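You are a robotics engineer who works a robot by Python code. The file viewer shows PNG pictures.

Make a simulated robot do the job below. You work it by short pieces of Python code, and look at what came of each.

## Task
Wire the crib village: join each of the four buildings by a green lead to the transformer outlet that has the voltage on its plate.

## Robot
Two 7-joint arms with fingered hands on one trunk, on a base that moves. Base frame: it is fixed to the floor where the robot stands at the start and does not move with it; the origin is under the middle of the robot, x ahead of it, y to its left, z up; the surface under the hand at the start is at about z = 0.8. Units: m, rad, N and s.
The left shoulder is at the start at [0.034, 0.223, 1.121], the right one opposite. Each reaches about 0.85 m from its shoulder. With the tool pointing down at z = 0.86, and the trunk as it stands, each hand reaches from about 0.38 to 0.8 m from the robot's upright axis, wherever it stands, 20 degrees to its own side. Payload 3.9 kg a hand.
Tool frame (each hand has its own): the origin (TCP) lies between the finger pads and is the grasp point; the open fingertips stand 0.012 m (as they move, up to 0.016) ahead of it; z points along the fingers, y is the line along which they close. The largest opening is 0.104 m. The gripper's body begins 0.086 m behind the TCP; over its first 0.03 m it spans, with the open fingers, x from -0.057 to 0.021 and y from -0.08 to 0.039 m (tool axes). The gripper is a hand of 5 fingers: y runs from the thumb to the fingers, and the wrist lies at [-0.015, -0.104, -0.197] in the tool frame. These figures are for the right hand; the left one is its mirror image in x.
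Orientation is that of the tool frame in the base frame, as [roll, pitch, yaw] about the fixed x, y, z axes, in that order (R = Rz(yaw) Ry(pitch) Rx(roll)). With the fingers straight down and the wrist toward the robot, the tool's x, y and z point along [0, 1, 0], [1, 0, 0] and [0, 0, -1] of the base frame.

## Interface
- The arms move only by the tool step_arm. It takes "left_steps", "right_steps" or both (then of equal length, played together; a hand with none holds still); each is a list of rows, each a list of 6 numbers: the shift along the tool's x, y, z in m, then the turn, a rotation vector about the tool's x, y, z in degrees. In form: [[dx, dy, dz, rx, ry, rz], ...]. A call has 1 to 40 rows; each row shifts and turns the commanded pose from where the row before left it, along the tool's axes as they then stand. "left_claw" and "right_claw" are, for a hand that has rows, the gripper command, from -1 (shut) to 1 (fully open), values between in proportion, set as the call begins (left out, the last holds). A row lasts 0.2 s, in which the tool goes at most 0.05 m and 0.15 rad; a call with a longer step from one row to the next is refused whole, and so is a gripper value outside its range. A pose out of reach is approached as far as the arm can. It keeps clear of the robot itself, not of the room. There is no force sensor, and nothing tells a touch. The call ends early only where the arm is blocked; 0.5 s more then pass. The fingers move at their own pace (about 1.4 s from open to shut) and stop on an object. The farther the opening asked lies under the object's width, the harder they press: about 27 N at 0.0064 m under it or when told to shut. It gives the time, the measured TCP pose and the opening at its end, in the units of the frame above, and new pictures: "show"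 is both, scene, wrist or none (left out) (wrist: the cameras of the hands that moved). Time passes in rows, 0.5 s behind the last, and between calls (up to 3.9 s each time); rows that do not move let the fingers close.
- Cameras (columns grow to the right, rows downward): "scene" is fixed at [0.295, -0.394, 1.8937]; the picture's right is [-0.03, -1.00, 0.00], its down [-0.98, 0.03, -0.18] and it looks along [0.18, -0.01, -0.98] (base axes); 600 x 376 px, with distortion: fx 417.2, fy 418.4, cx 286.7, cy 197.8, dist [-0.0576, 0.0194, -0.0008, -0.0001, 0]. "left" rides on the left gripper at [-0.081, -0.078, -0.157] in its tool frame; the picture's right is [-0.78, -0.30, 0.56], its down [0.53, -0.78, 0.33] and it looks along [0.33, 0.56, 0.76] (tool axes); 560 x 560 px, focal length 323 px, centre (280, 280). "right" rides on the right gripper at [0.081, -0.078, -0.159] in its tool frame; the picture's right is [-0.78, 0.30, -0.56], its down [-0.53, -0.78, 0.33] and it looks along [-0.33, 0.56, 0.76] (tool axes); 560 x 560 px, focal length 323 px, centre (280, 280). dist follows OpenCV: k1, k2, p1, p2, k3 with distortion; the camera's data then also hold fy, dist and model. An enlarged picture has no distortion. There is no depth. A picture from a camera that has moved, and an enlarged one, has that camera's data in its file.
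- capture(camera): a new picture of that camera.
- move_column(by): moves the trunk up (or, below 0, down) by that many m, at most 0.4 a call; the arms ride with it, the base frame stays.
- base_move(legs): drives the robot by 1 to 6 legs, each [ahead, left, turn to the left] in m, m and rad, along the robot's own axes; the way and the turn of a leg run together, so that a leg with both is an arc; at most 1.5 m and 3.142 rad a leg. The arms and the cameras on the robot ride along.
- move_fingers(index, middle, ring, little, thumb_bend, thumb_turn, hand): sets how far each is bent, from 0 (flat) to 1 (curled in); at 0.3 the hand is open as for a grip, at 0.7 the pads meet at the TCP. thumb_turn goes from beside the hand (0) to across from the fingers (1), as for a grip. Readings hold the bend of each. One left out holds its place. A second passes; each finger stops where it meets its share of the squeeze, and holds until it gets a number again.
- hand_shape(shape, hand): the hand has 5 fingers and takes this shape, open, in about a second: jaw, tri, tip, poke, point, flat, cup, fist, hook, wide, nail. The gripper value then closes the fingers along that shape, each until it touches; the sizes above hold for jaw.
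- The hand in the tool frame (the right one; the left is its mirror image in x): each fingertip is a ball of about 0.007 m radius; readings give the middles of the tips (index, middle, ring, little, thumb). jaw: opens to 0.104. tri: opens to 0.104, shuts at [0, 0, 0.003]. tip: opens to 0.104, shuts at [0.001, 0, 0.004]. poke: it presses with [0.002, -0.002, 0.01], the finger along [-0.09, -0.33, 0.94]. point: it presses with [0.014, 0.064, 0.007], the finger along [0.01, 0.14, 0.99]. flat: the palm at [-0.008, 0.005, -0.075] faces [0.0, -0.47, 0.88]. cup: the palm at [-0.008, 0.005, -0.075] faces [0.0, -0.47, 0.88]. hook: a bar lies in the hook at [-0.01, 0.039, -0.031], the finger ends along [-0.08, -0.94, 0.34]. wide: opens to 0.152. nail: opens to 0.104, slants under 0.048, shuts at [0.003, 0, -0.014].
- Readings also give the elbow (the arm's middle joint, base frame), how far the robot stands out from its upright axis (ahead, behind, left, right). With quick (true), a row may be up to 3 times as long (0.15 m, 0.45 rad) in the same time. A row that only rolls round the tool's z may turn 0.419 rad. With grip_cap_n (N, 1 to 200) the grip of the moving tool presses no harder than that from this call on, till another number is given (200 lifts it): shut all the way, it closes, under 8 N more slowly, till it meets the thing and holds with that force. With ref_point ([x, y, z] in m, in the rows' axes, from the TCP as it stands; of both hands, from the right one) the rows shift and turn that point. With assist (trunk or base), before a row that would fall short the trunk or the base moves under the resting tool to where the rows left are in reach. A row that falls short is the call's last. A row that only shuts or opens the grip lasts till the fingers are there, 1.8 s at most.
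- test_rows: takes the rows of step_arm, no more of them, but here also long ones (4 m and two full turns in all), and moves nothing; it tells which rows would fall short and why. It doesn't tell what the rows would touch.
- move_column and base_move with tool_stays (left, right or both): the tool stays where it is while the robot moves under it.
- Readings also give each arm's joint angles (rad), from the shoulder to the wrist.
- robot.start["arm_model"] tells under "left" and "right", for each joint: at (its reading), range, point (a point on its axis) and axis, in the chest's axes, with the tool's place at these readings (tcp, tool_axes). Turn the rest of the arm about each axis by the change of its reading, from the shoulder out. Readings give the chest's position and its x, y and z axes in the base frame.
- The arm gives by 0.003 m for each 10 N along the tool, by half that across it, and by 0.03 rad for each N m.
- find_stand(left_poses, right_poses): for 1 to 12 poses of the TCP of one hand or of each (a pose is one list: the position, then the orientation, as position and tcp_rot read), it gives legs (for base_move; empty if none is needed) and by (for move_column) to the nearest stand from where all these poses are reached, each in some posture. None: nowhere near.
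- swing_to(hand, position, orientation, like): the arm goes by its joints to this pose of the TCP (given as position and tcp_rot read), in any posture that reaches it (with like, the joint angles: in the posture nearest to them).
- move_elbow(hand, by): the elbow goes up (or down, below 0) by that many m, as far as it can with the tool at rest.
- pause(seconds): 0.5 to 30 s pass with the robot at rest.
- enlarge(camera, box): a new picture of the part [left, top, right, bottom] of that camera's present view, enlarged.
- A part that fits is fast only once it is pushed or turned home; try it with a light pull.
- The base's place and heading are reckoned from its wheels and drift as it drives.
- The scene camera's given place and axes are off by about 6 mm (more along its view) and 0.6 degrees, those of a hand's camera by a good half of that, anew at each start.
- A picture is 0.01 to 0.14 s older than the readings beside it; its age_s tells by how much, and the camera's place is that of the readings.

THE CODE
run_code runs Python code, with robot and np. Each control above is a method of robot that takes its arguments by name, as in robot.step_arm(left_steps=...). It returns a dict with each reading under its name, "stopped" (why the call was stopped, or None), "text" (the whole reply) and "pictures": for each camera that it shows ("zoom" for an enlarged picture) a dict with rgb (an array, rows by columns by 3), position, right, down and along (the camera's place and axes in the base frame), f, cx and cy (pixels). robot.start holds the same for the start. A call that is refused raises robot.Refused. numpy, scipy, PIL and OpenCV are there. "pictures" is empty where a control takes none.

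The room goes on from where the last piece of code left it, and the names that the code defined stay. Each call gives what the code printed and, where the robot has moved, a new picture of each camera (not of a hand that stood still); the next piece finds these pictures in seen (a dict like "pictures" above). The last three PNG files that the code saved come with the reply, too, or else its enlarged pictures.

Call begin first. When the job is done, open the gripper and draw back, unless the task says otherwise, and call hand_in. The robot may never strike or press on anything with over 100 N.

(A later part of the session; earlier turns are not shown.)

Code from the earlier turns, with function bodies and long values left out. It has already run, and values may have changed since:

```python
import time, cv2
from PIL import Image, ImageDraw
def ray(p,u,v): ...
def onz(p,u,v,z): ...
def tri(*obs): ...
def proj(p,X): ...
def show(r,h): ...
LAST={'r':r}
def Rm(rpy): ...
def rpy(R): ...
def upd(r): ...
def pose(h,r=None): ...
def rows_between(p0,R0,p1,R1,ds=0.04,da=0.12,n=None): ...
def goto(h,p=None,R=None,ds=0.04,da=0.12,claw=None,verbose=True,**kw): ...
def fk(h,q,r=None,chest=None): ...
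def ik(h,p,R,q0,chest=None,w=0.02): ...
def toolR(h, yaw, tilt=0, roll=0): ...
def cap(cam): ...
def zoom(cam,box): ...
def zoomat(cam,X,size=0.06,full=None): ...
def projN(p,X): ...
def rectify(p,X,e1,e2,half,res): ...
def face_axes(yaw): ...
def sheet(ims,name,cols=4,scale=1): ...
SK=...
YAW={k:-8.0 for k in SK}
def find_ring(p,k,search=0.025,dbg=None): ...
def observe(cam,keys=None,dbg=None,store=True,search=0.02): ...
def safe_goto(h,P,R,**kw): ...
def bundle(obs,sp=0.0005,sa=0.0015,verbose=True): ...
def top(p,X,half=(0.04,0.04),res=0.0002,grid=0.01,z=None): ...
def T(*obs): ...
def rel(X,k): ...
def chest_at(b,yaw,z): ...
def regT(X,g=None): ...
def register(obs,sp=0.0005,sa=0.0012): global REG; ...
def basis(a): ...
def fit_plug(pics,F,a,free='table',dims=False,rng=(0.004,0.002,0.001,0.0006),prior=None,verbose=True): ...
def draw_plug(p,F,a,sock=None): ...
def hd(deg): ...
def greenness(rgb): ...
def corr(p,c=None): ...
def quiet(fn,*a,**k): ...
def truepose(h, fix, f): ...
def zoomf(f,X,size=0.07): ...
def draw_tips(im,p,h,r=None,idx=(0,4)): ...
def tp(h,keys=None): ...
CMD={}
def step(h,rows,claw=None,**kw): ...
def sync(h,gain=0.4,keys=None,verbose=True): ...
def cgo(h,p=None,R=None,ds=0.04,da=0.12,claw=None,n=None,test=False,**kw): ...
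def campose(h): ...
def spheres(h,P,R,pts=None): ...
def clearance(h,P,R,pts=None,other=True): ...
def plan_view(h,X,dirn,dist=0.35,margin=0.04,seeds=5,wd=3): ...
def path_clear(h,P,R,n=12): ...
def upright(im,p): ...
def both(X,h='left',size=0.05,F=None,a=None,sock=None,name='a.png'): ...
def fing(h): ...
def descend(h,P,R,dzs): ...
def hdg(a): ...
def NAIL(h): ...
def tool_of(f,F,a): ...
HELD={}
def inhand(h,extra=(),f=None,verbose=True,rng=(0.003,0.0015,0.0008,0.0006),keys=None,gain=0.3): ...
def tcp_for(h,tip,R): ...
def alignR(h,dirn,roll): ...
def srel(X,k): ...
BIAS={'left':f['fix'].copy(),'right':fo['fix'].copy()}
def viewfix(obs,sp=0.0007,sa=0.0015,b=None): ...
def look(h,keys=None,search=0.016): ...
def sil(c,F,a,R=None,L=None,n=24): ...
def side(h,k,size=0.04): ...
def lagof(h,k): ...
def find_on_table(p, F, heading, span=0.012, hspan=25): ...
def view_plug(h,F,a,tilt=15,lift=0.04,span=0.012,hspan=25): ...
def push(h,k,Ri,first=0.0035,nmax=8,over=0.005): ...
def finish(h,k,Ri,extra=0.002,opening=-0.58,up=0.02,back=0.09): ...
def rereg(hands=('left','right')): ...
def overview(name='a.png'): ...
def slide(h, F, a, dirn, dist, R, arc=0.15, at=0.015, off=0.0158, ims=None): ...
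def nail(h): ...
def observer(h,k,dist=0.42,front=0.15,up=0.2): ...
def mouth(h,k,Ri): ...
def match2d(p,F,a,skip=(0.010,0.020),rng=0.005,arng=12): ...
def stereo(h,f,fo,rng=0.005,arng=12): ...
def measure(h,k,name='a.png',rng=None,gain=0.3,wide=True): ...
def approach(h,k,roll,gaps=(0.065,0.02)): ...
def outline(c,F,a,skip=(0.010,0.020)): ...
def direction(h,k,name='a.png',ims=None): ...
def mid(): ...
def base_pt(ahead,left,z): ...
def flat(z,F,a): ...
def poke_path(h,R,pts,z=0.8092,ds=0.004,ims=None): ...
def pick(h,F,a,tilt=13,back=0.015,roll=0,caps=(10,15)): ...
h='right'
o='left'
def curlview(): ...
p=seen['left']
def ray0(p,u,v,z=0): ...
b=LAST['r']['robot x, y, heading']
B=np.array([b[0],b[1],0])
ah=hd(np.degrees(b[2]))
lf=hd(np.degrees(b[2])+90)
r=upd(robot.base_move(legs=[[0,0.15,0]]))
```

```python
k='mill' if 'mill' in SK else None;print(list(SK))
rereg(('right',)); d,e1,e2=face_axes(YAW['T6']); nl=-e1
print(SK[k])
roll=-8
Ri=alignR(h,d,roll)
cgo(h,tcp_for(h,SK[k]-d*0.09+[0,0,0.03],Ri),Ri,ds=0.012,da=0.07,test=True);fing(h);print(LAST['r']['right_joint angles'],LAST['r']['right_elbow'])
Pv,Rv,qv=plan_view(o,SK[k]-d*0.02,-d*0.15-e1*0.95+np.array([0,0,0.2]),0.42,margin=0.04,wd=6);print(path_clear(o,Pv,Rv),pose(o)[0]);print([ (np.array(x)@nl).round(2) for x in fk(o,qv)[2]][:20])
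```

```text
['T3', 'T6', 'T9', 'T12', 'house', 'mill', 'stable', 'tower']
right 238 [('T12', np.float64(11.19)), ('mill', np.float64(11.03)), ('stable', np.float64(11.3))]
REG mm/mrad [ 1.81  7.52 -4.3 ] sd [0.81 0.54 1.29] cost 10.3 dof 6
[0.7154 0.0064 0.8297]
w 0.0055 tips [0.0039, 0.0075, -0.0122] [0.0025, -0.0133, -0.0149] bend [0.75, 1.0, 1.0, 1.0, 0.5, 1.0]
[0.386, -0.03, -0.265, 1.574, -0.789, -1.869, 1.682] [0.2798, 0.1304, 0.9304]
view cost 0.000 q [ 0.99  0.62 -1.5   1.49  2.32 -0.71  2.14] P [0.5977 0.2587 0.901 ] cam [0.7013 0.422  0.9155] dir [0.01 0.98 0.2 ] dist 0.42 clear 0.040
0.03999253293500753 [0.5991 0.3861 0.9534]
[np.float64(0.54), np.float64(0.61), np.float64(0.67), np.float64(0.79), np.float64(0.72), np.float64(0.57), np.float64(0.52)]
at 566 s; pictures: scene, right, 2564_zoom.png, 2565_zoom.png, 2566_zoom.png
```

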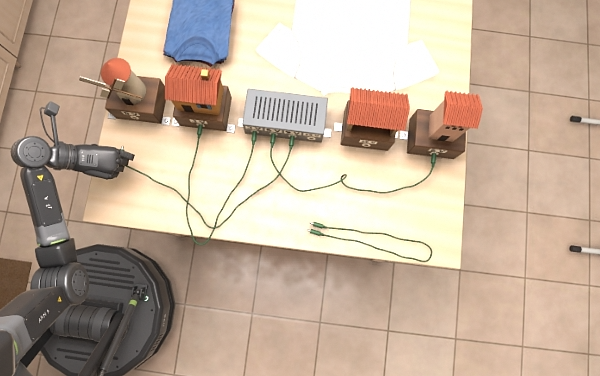

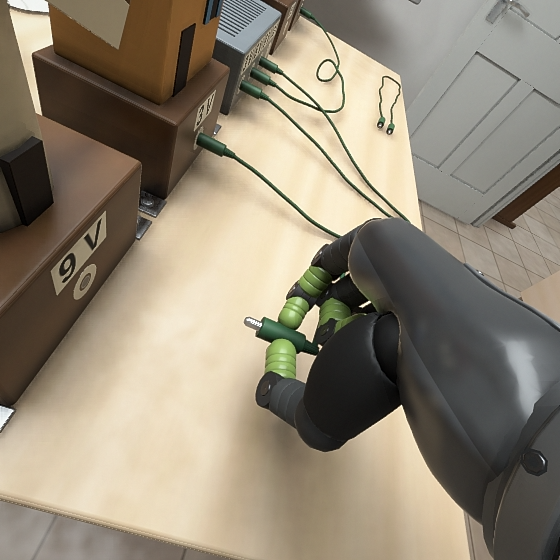

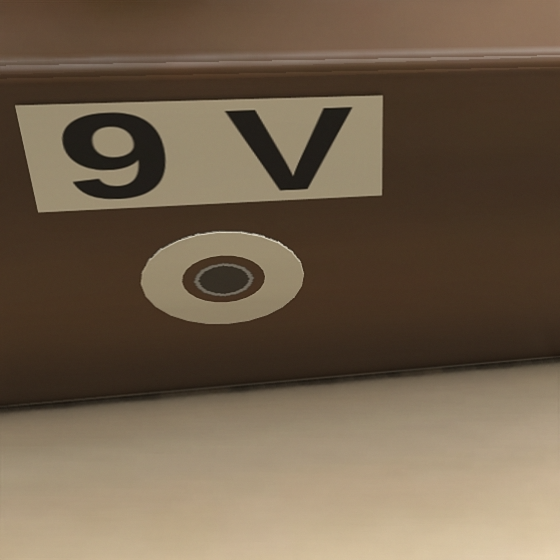

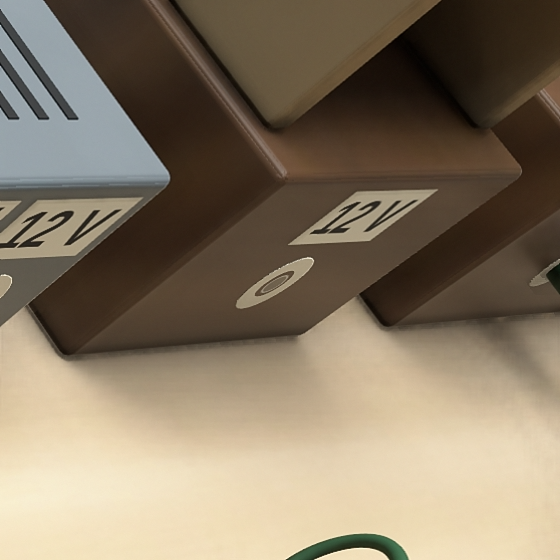

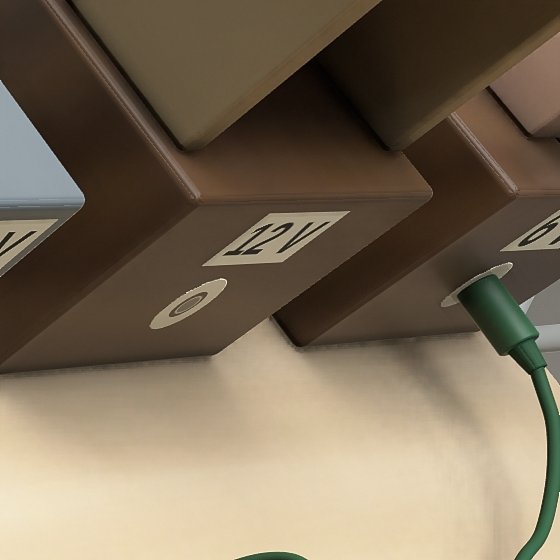

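```python
print(observer(h,k,dist=0.44,front=0.15,up=0.2))
rereg(); d,e1,e2=face_axes(YAW['T6']); nl=-e1
F,a,f,fo=measure(h,k)
```

```text
view cost 0.000 q [ 1.    0.67 -1.5   1.53  2.31 -0.71  2.14] P [0.5997 0.2775 0.9005] cam [0.7015 0.4414 0.9195] dir [0.01 0.98 0.2 ] dist 0.44 clear 0.040
path clearance 0.0399929367731852
left at [0.5998 0.2767 0.9009] err mm [ 0.1 -0.8  0.4] deg [ 0.03  0.11 -0.17] q [0.993, 0.67, -1.484, 1.518, 2.306, -0.733, 2.138]
True
left 239 [('mill', np.float64(11.09))]
right 240 [('mill', np.float64(11.07))]
REG mm/mrad [ 1.47  6.14 -4.25] sd [ 7.41  1.35 18.55] cost 4.5 dof 4
rings ['mill'] ['mill'] scores 0.50 0.61 gap [0.4 0.2] in tool mid [  2.9  -2.2 -13. ] tilt 12.4
   TIP (depth,left,up) mm [-89.2   2.3  30. ] yaw err -0.5 pitch 1.7 true-cmd [-0.4  0.1 -0.1]
at 567 s; pictures: scene, left, a.png
```

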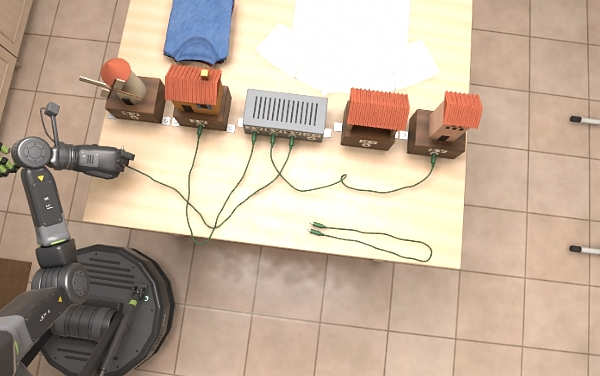

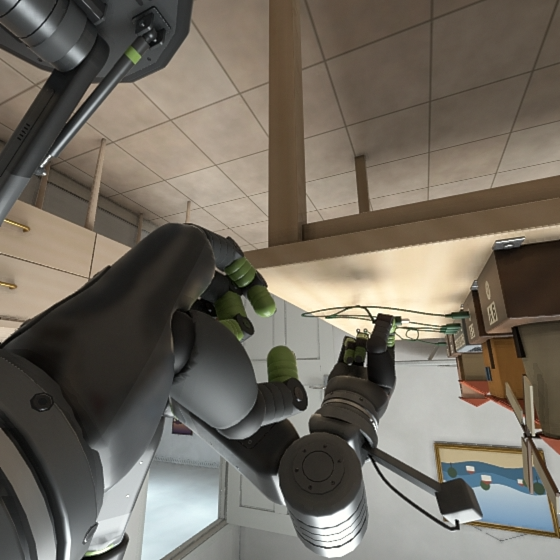

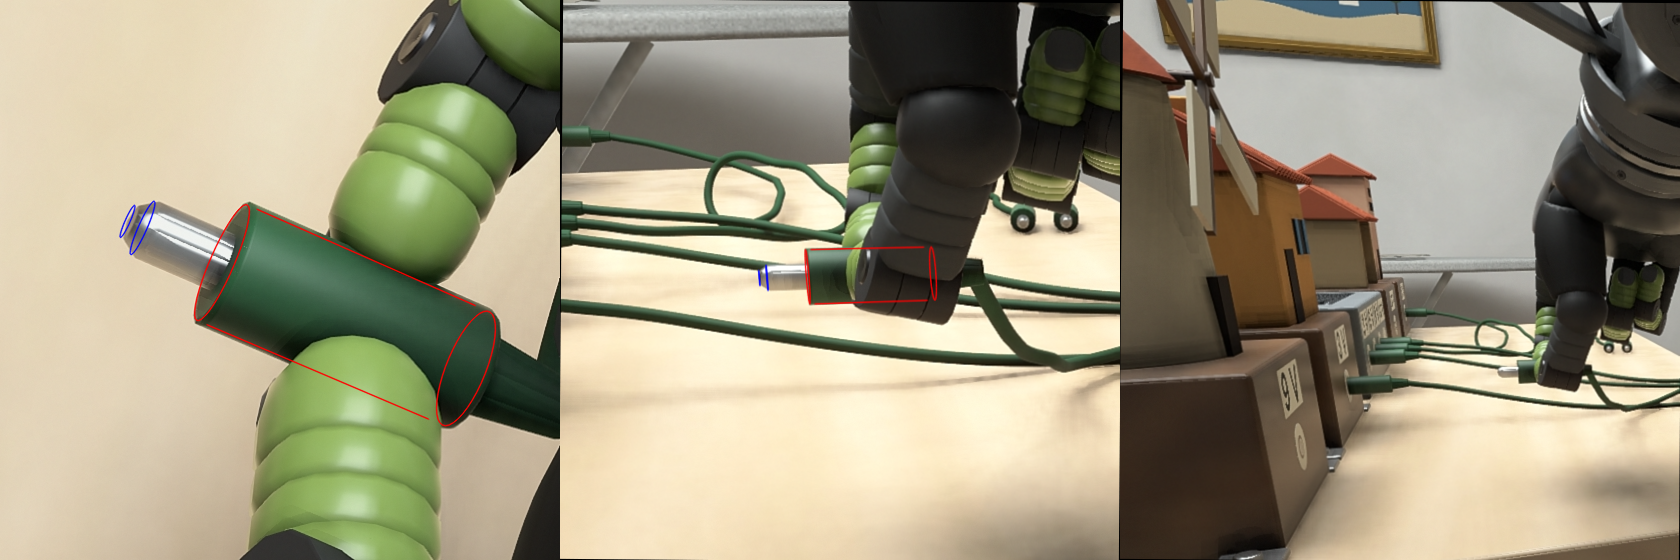

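```python
roll=-12
Ri=approach(h,k,roll,(0.045,))
P,R=pose(h);C=P+R@np.array([0.081,-0.078,-0.159]);print('cam rel',srel(C,k))
z=zoom('scene',[20,40,170,190]);Image.fromarray(z['rgb']).save('a.png')
fr=cap('right');Image.fromarray(fr['rgb']).save('c.png')
```

```text
rings [] ['mill'] scores 0.51 0.63 gap [0.2 0.1] in tool mid [  2.5  -2.7 -10.7] tilt 12.7
   TIP (depth,left,up) mm [-45.7   2.9  -1.6] yaw err 5.1 pitch -1.3 true-cmd [-0.4  0.6  1. ]
cam rel [-22.7222 106.0385 142.3356]
at 569 s; pictures: scene, right, b45.png, a.png, c.png
```

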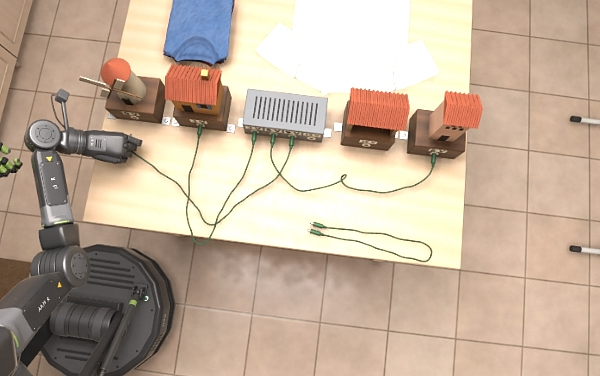

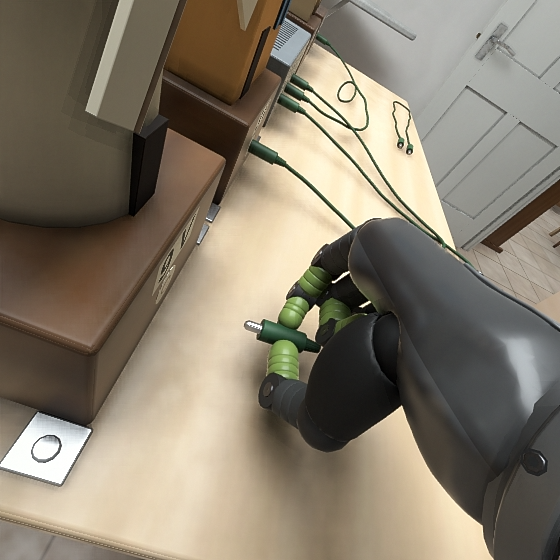

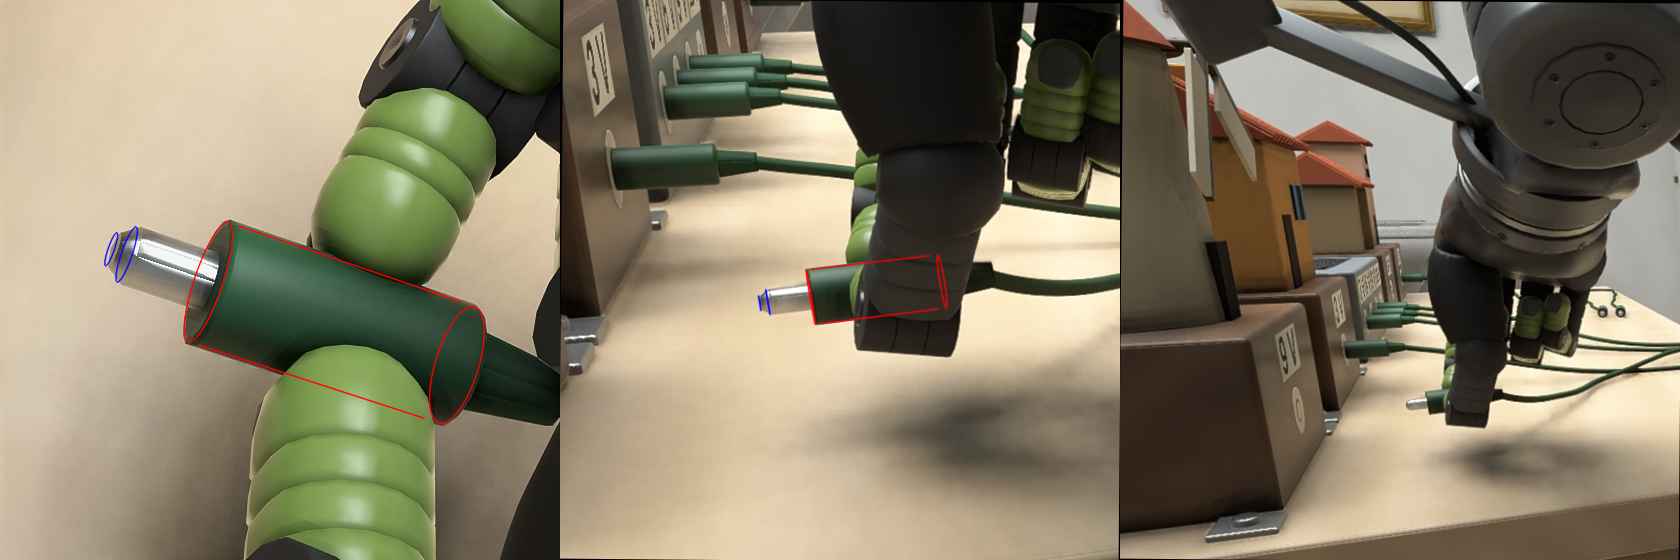

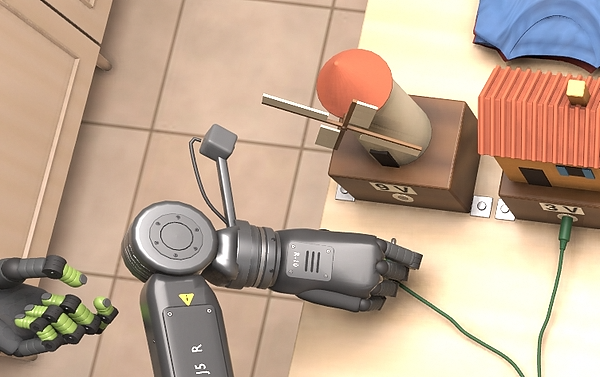

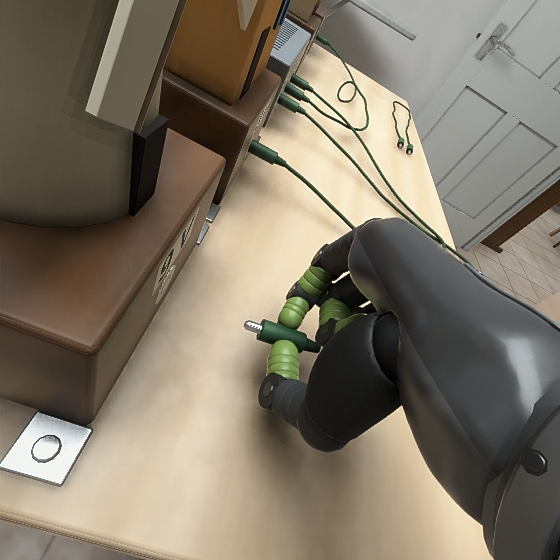

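```python
fing(h)
Ri=approach(h,k,roll,(0.035,0.018));fing(h)
z=zoom('scene',[20,40,170,190]);Image.fromarray(z['rgb']).save('a.png')
```

```text
w 0.0054 tips [0.0039, 0.0075, -0.0122] [0.0013, -0.0135, -0.0152] bend [0.75, 1.0, 1.0, 1.0, 0.5, 1.0]
rings [] ['mill'] scores 0.49 0.58 gap [0.4 0.2] in tool mid [  2.9  -2.  -11. ] tilt 12.5
   TIP (depth,left,up) mm [-34.8  -0.1   1.1] yaw err -2.8 pitch 0.6 true-cmd [0.2 1.3 0.2]
rings [] [] scores 0.50 0.56 gap [0.2 0.1] in tool mid [  3.3  -2.3 -11.3] tilt 12.8
   TIP (depth,left,up) mm [-17.1   0.6   1. ] yaw err -0.4 pitch -0.3 true-cmd [0.5 0.2 0.6]
w 0.0054 tips [0.0039, 0.0075, -0.0122] [0.0019, -0.0129, -0.0151] bend [0.75, 1.0, 1.0, 1.0, 0.5, 1.0]
at 571 s; pictures: scene, right, b35.png, b18.png, a.png
```

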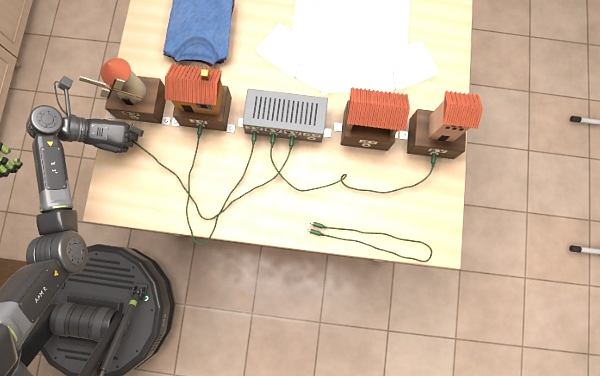

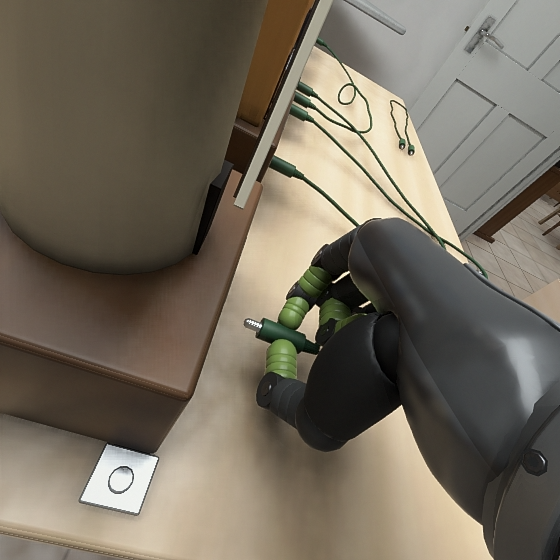

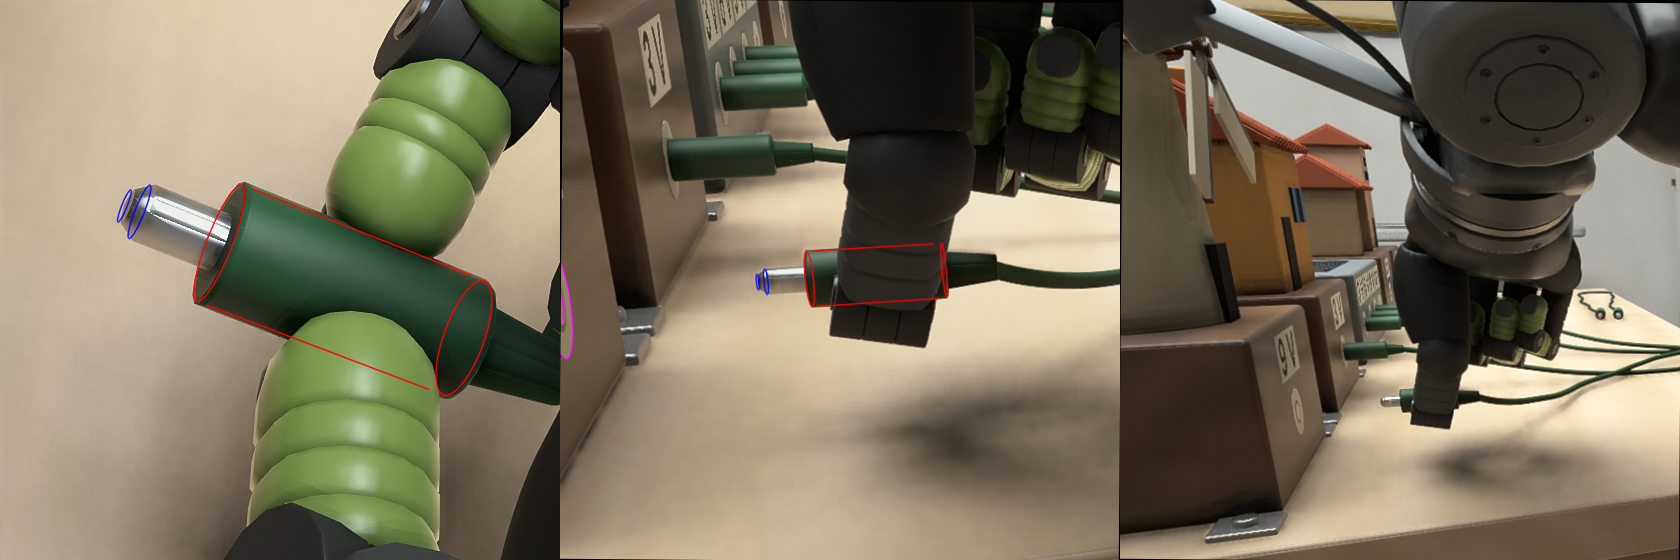

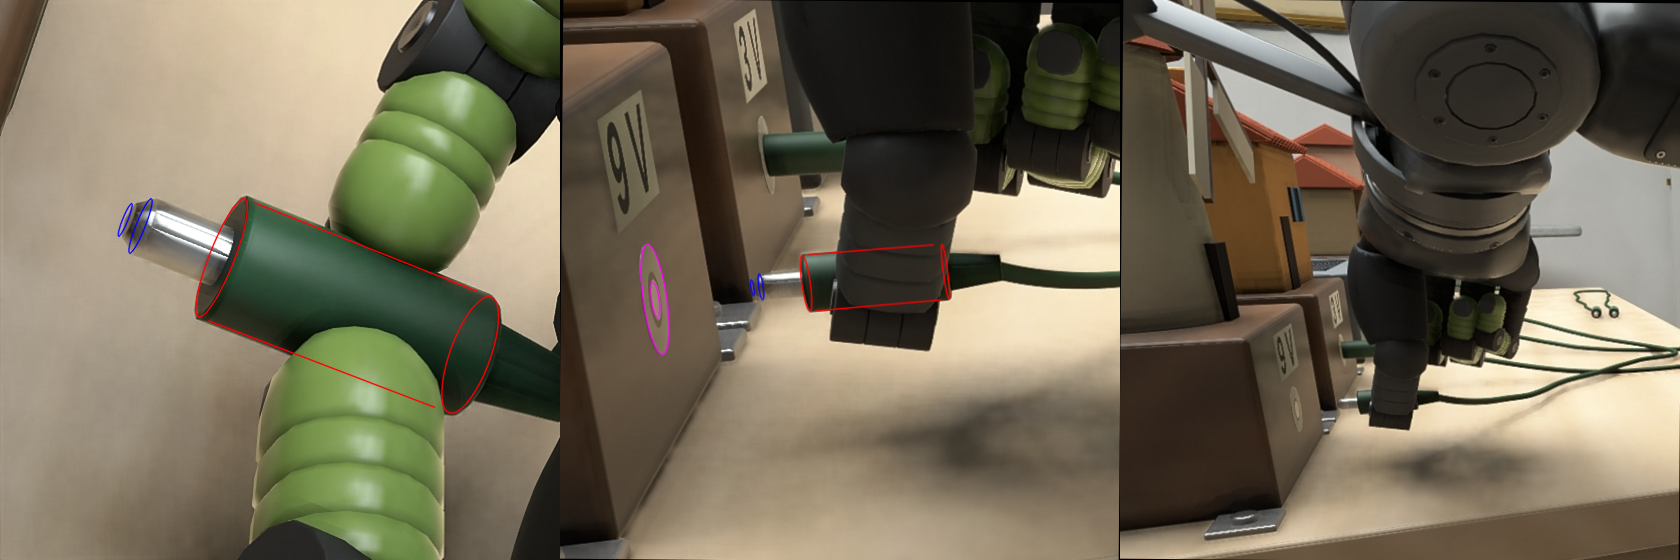

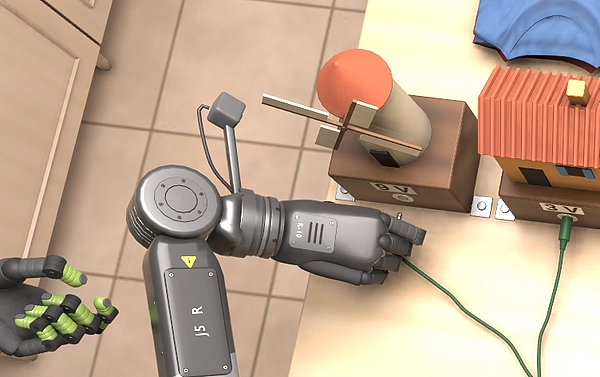

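```python
Ri=alignR(h,d,roll)
cgo(h,tcp_for(h,SK[k]-d*0.007,Ri),Ri,ds=0.004)
F,a,f,fo=measure(h,k,name='a.png',rng=(0.003,0.002,0.001,0.0006,0.0006))
z=zoom('scene',[71,58+30,171,58+30+63]);print(z['rgb'].shape)
im=rectify(z,SK[k]-d*0.005,-nl,-d,(0.02,0.02),0.00007)
Image.fromarray(im).save('b.png')
```

```text
rings [] [] scores 0.47 0.55 gap [0.8 0.4] in tool mid [  2.3  -2.  -14.1] tilt 12.8
   TIP (depth,left,up) mm [-7.6  0.4  0.6] yaw err -0.7 pitch -0.2 true-cmd [ 0.7  0.1 -1.2]
(377, 600, 3)
at 572 s; pictures: scene, right, a.png, b.png
```

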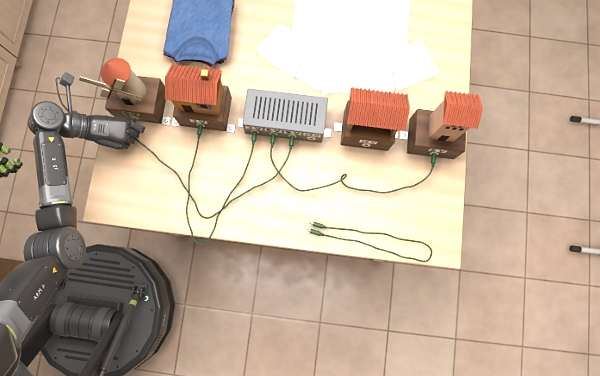

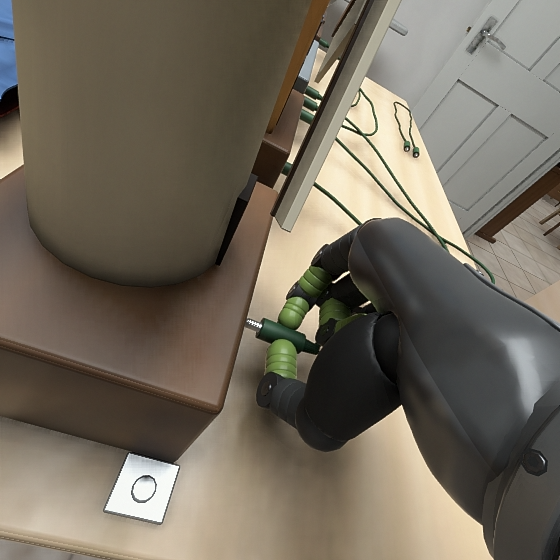

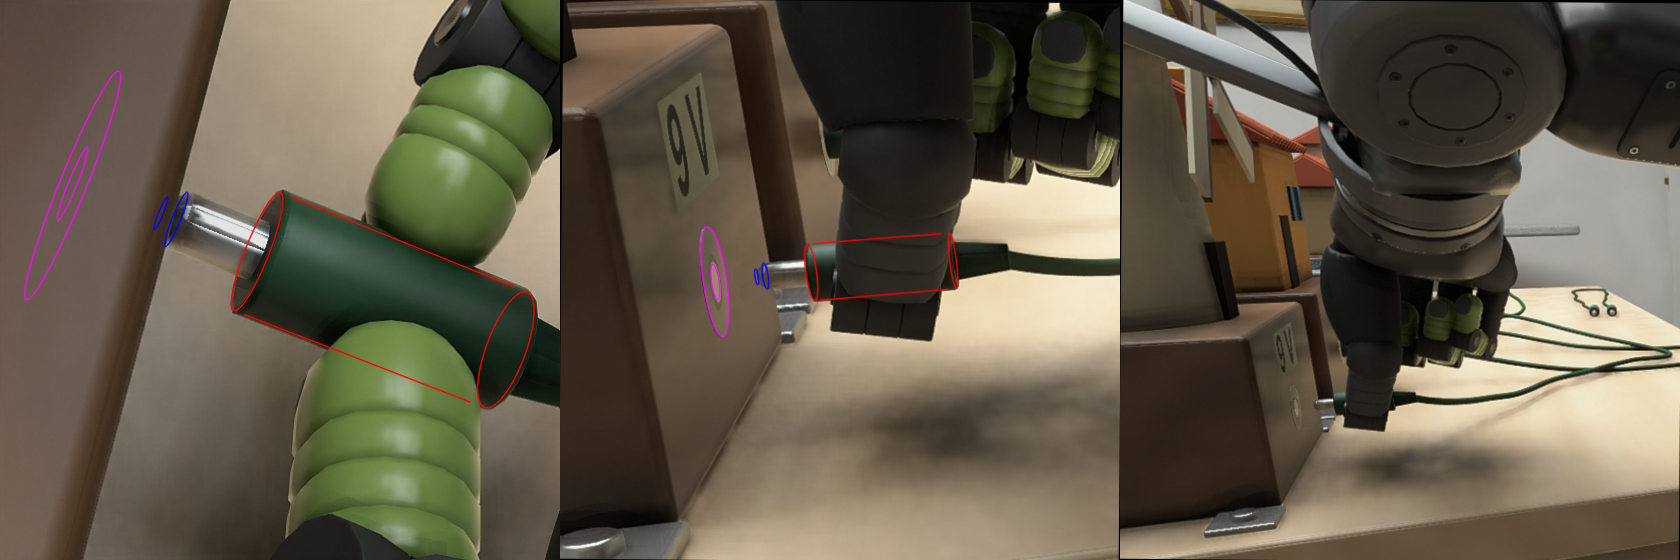

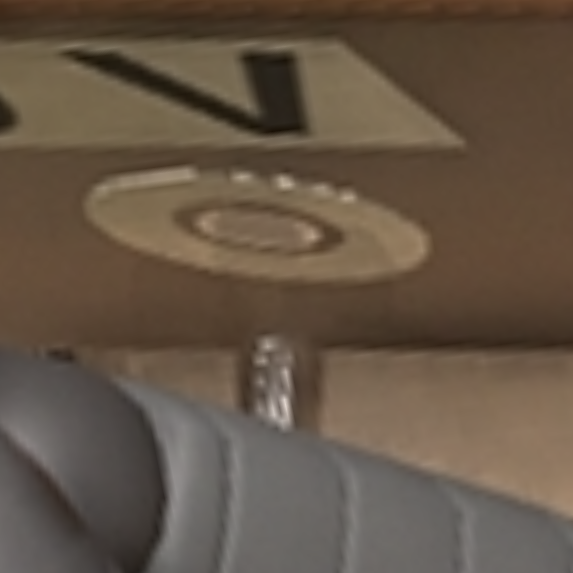

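```python
def scene_pin(k,N=4,res=0.00007):
    d,e1,e2=face_axes(YAW[k]);nl=-e1
    sc=cap('scene');uv=projN(corr(zoom('scene',[0,0,600,376])),SK[k]);u,v=int(uv[0]),int(uv[1])
    acc=0
    for i in range(N):
        z=zoom('scene',[u-48+i%2,v-28+i//2,u+48+i%2,v+32+i//2]);acc=acc+rectify(z,SK[k]-d*0.005,-nl,-d,(0.02,0.02),res).astype(float)
    im=acc/N;im=np.clip((im-im.min())/(np.percentile(im,99)-im.min()),0,1)**0.8*255;im=im.astype(np.uint8).copy()
    for x in range(6,im.shape[1],20): cv2.line(im,(x,0),(x,6),(255,0,0),1)
    for x in range(6,im.shape[1],40): cv2.putText(im,str(x),(x-12,18),0,0.33,(255,0,0),1)
    return im
im=scene_pin(k)
f=cap(h);f['fix']=BIAS[h].copy()
zz=zoom('right',[60,130,400,470]);zz['fix']=BIAS[h].copy()
im2=rectify(zz,SK[k]+[0,0,0.040]+d*0.02,-nl,-d,(0.09,0.04),0.0002).copy()
for x in range(0,im2.shape[1],50): cv2.line(im2,(x,0),(x,10),(255,0,0),1);cv2.putText(im2,'%d'%((450-x)*0.2),(x-8,22),0,0.35,(255,0,0),1)
Image.fromarray(im).save('a.png');Image.fromarray(im2).save('b.png');print(BIAS)
```

```text
{'left': array([ 0.0002,  0.0001, -0.0001, -0.0001,  0.0004,  0.0001]), 'right': array([ 0.0002,  0.0001,  0.0001, -0.0001,  0.0002, -0.0001])}
at 572 s; pictures: a.png, b.png
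```

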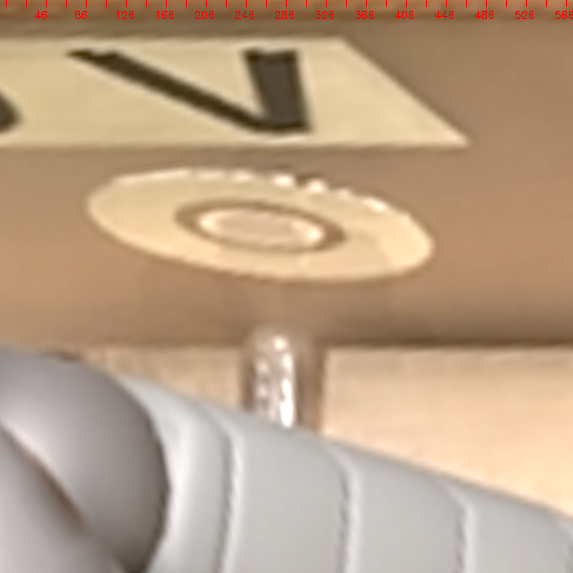

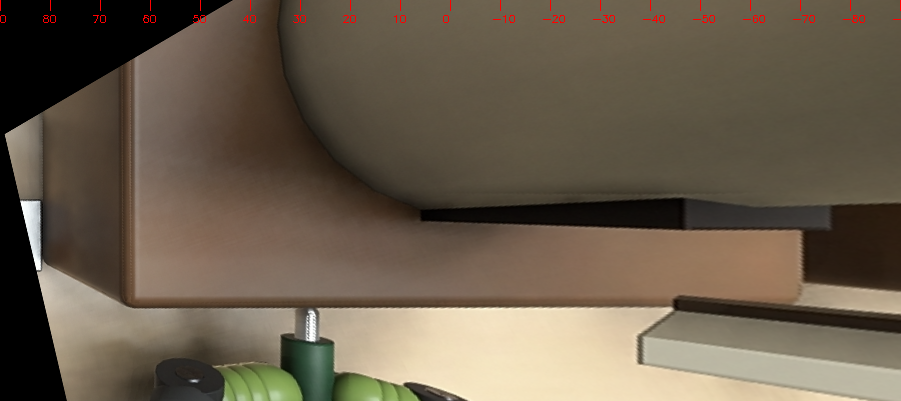

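```python
cgo(h,CMD[h][0]+nl*0.0016+d*0.0035,Ri,n=3)
HELD0=HELD[h]
F,a,f,fo=measure(h,k,name='b.png',wide=False)
sheet([scene_pin(k),side(h,k,0.03)],'a.png',2)
```

```text
rings [] [] scores 0.47 0.53 gap [0.5 0.3] in tool mid [  2.3  -1.7 -10.3] tilt 12.2
   TIP (depth,left,up) mm [-3.5  0.5  0.6] yaw err 1.0 pitch 0.7 true-cmd [ 0.3 -0.6  1.3]
at 573 s; pictures: scene, right, b.png, a.png
```

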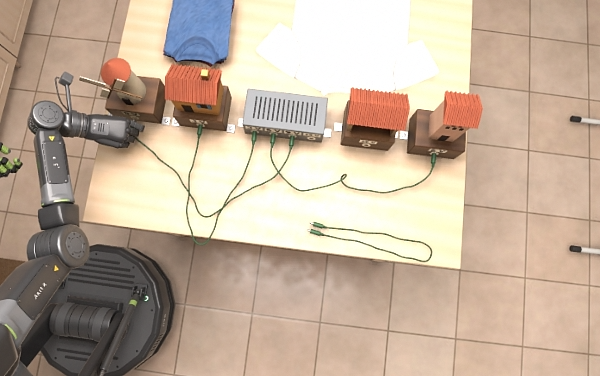

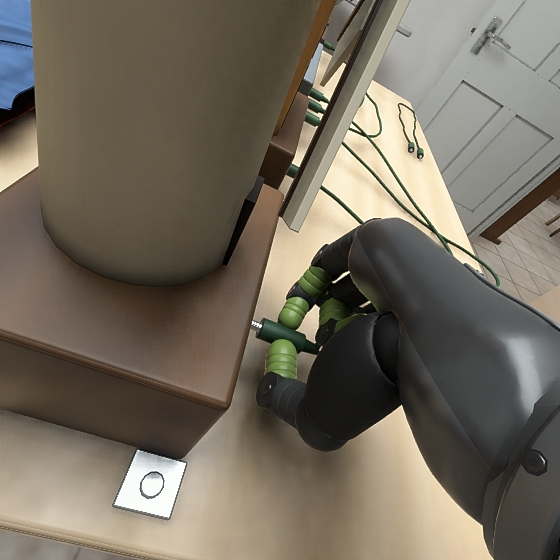

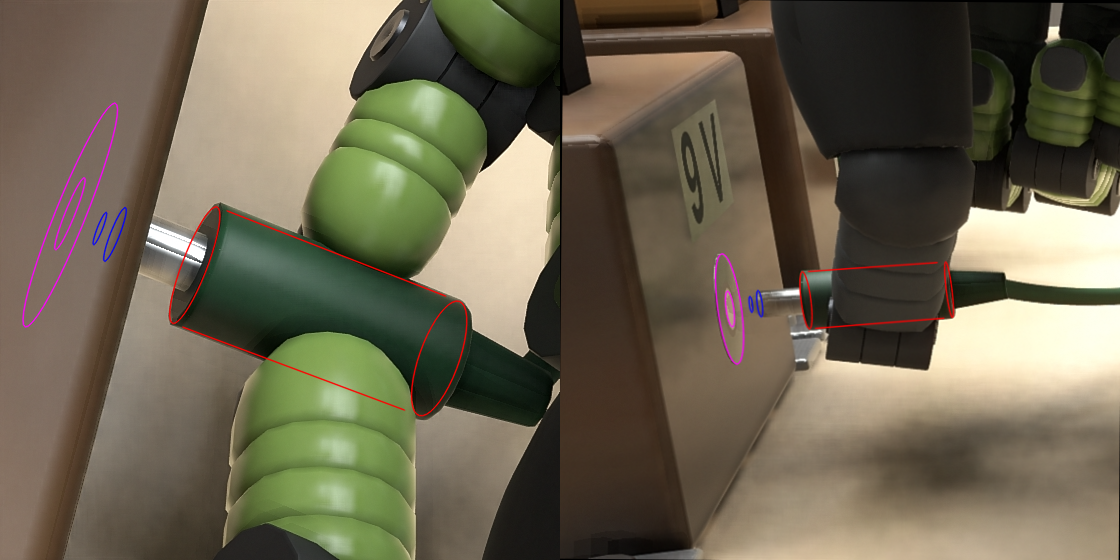

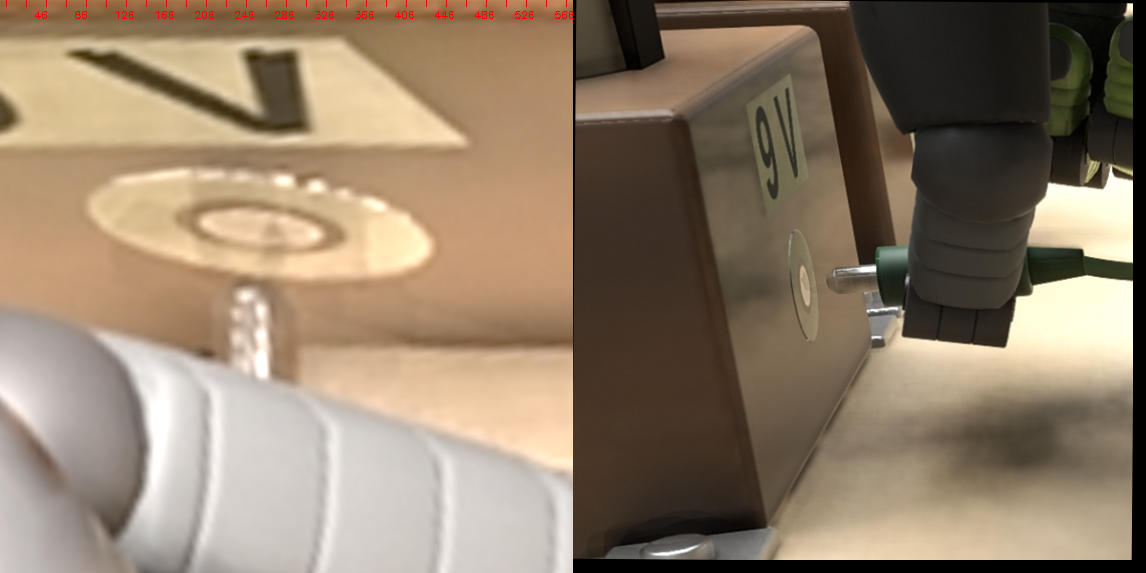

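```python
cgo(h,CMD[h][0]+[0,0,-0.0004],Ri,n=1)
push(h,k,Ri,first=0.006,over=0.0055,nmax=9)
```

```text
yaw err -3.0 pitch -0.1 front [-9.1  2.3  0.6] scores 0.53 0.49 true-cmd [-1.5  1.4  0.8] inhand [16.9 -2.8 -8.2]
yaw err -2.2 pitch -1.0 front [-7.6  1.1  0.4] scores 0.50 0.49 true-cmd [-1.5  0.2  0.2] inhand [16.1 -3.2 -8.9]
yaw err -1.2 pitch -0.3 front [-6.3  1.4 -1.3] scores 0.54 0.47 true-cmd [-2.2 -0.5 -0.5] inhand [15.3 -4.8 -8.7]
yaw err 0.6 pitch 1.2 front [-5.5 -0.4 -1. ] scores 0.43 0.50 true-cmd [-4.2  0.6 -0.8] inhand [15.7 -2.1 -8.7]
yaw err 0.7 pitch -0.2 front [-5.   1.9 -0.6] scores 0.49 0.50 true-cmd [-5.  -0.   0.8] inhand [14.2 -5.  -8.2]
yaw err -0.3 pitch -0.1 front [-1.8  1.5 -0.6] scores 0.48 0.46 true-cmd [-3.8  1.3  0.2] inhand [13.9 -3.  -8.4]
yaw err -2.9 pitch -2.0 front [-1.6  0.6 -1.3] scores 0.47 0.44 true-cmd [-4.   1.4  0.5] inhand [13.8 -2.2 -7.3]
end of stroke
cmd depth of front 5.5
at 580 s; pictures: scene, right, a.png, b.png
```

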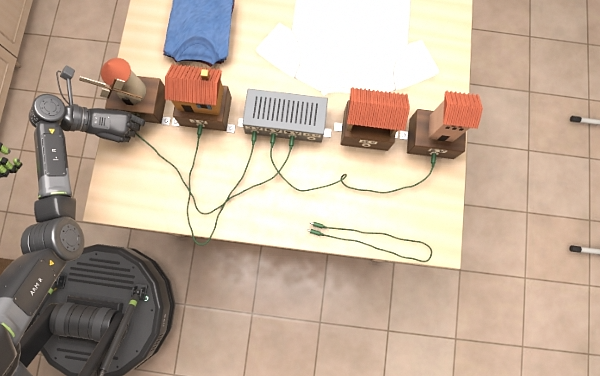

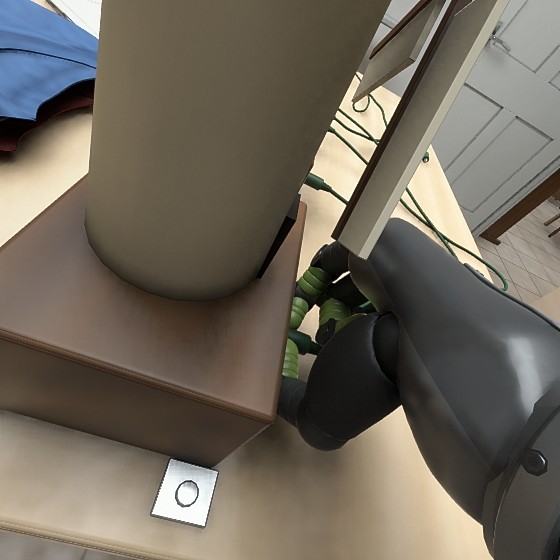

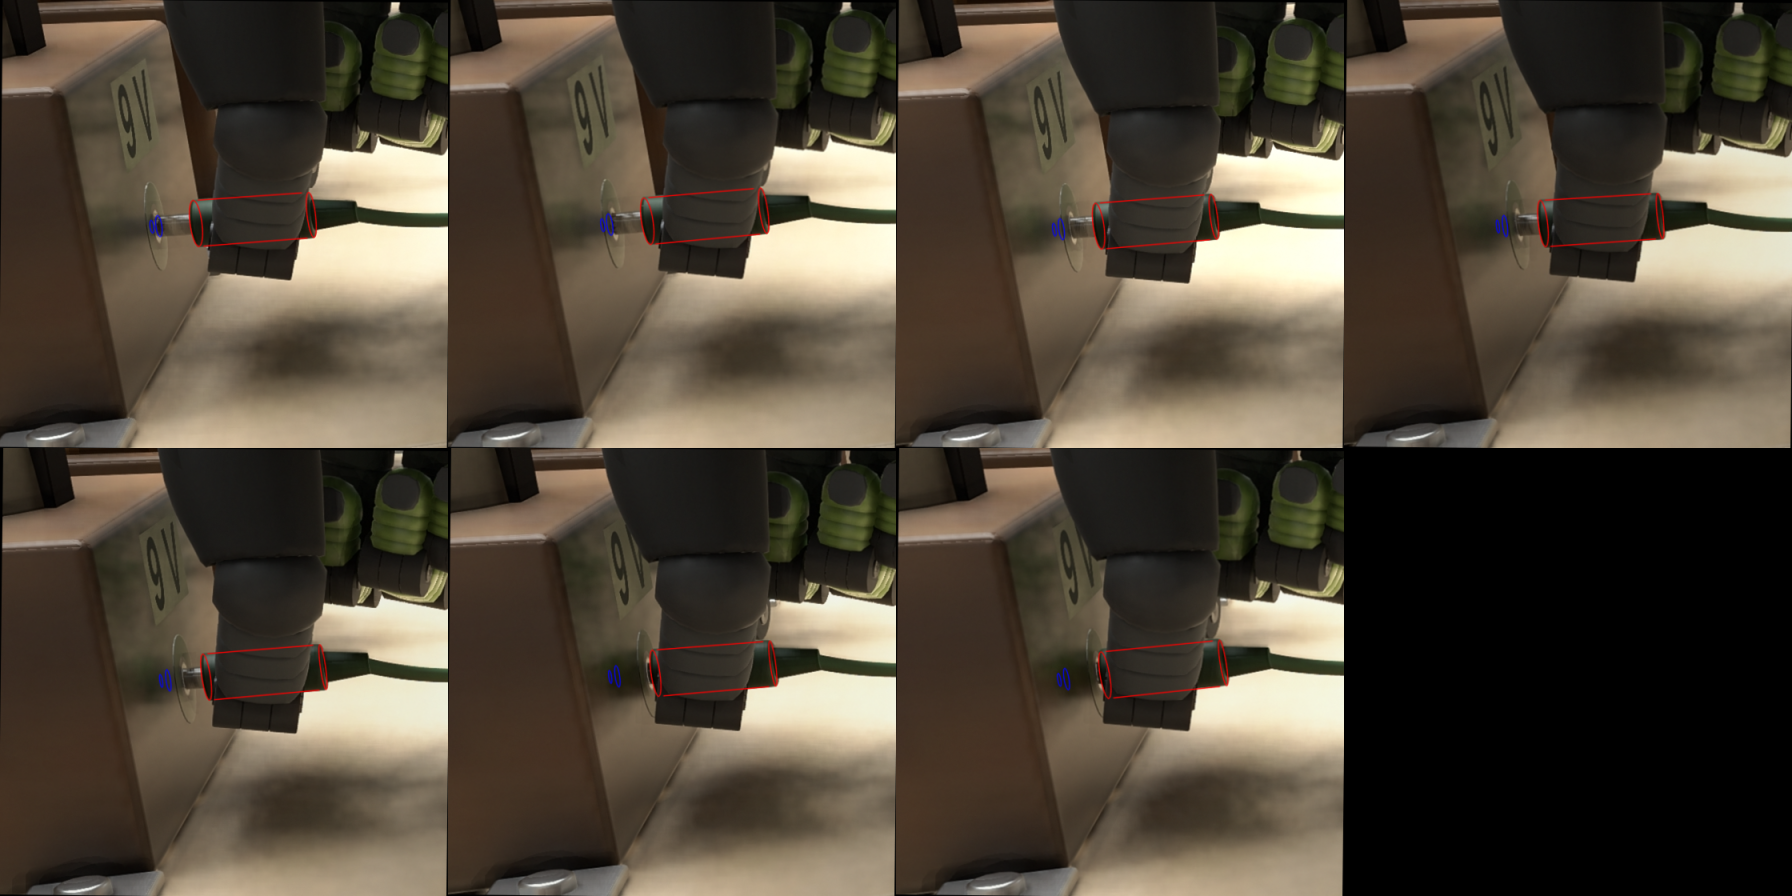

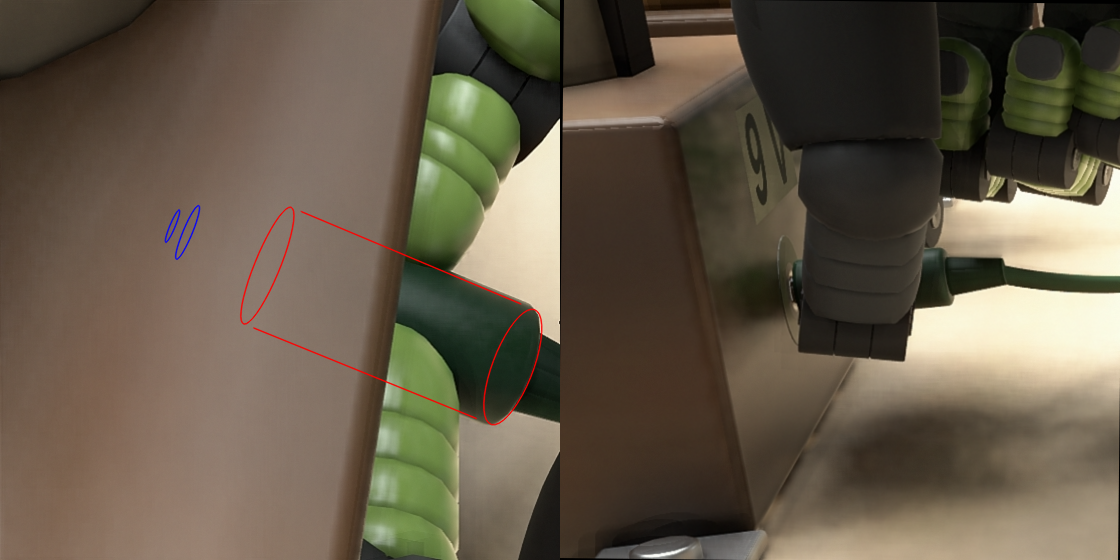

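```python
ims=[]
for adv in (0.0015,0.0012):
    cgo(h,CMD[h][0]+d*adv,Ri,n=2);ye,pe,dep=direction(h,k,ims=ims);fing(h)
    if dep>-0.5: break
sheet(ims[1::2]+[side(h,k,0.03)],'a.png',3)
```

```text
yaw err -4.0 pitch -3.9 front [-1.8  0.  -1.8] scores 0.43 0.34 true-cmd [-4.6  1.7  0.7] inhand [12.6 -1.6 -6.7]
w 0.0048 tips [0.0037, 0.0078, -0.0137] [0.0018, -0.012, -0.0152] bend [0.75, 1.0, 1.0, 1.0, 0.5, 1.0]
yaw err -2.4 pitch -2.1 front [ 0.2  1.8 -0.9] scores 0.56 0.38 true-cmd [-5.3  1.6  0.7] inhand [14.2 -3.2 -7.6]
w 0.0048 tips [0.0037, 0.0078, -0.0137] [0.0018, -0.012, -0.0152] bend [0.75, 1.0, 1.0, 1.0, 0.5, 1.0]
at 581 s; pictures: scene, a.png
```

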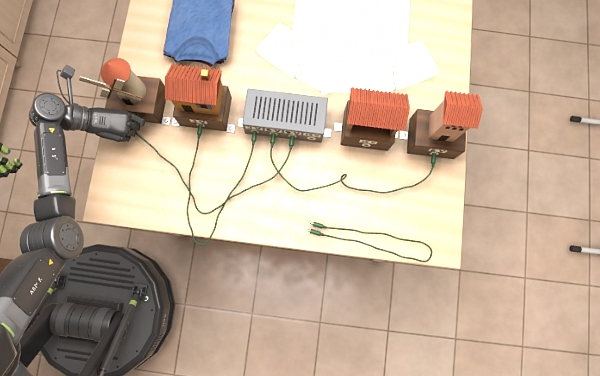

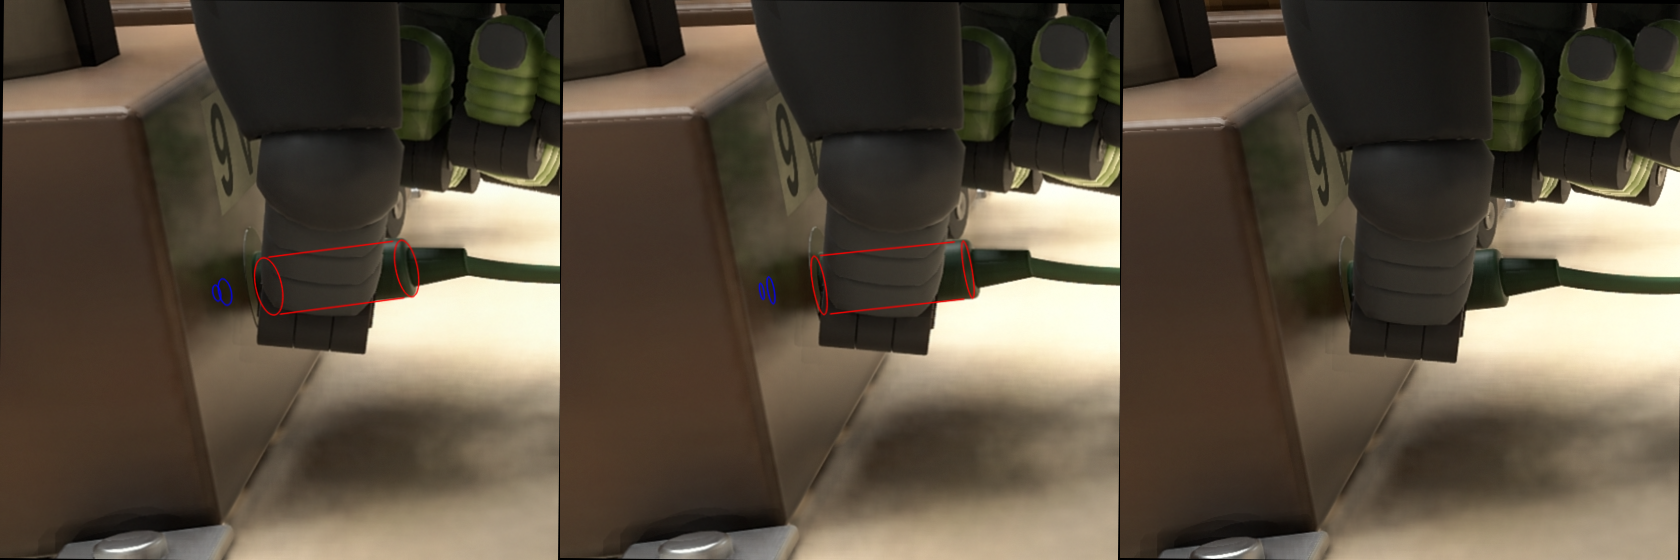

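```python
finish(h,k,Ri,extra=0,opening=-0.6,up=0.022,back=0.08)
Image.fromarray(side(h,k,0.012)).save('b.png')
```

```text
[-5.2865  1.6476  0.6772]
[-0.9377  0.9667  0.3377]
pull [-0.613   0.1042  0.2376]
[-3.3007  0.0567  0.0382]
w 0.0213 tips [0.0033, 0.0185, -0.0139] [0.003, -0.0177, -0.0154] bend [0.72, 0.93, 0.95, 0.96, 0.5, 1.0]
at 587 s; pictures: scene, right, a.png, b.png
```

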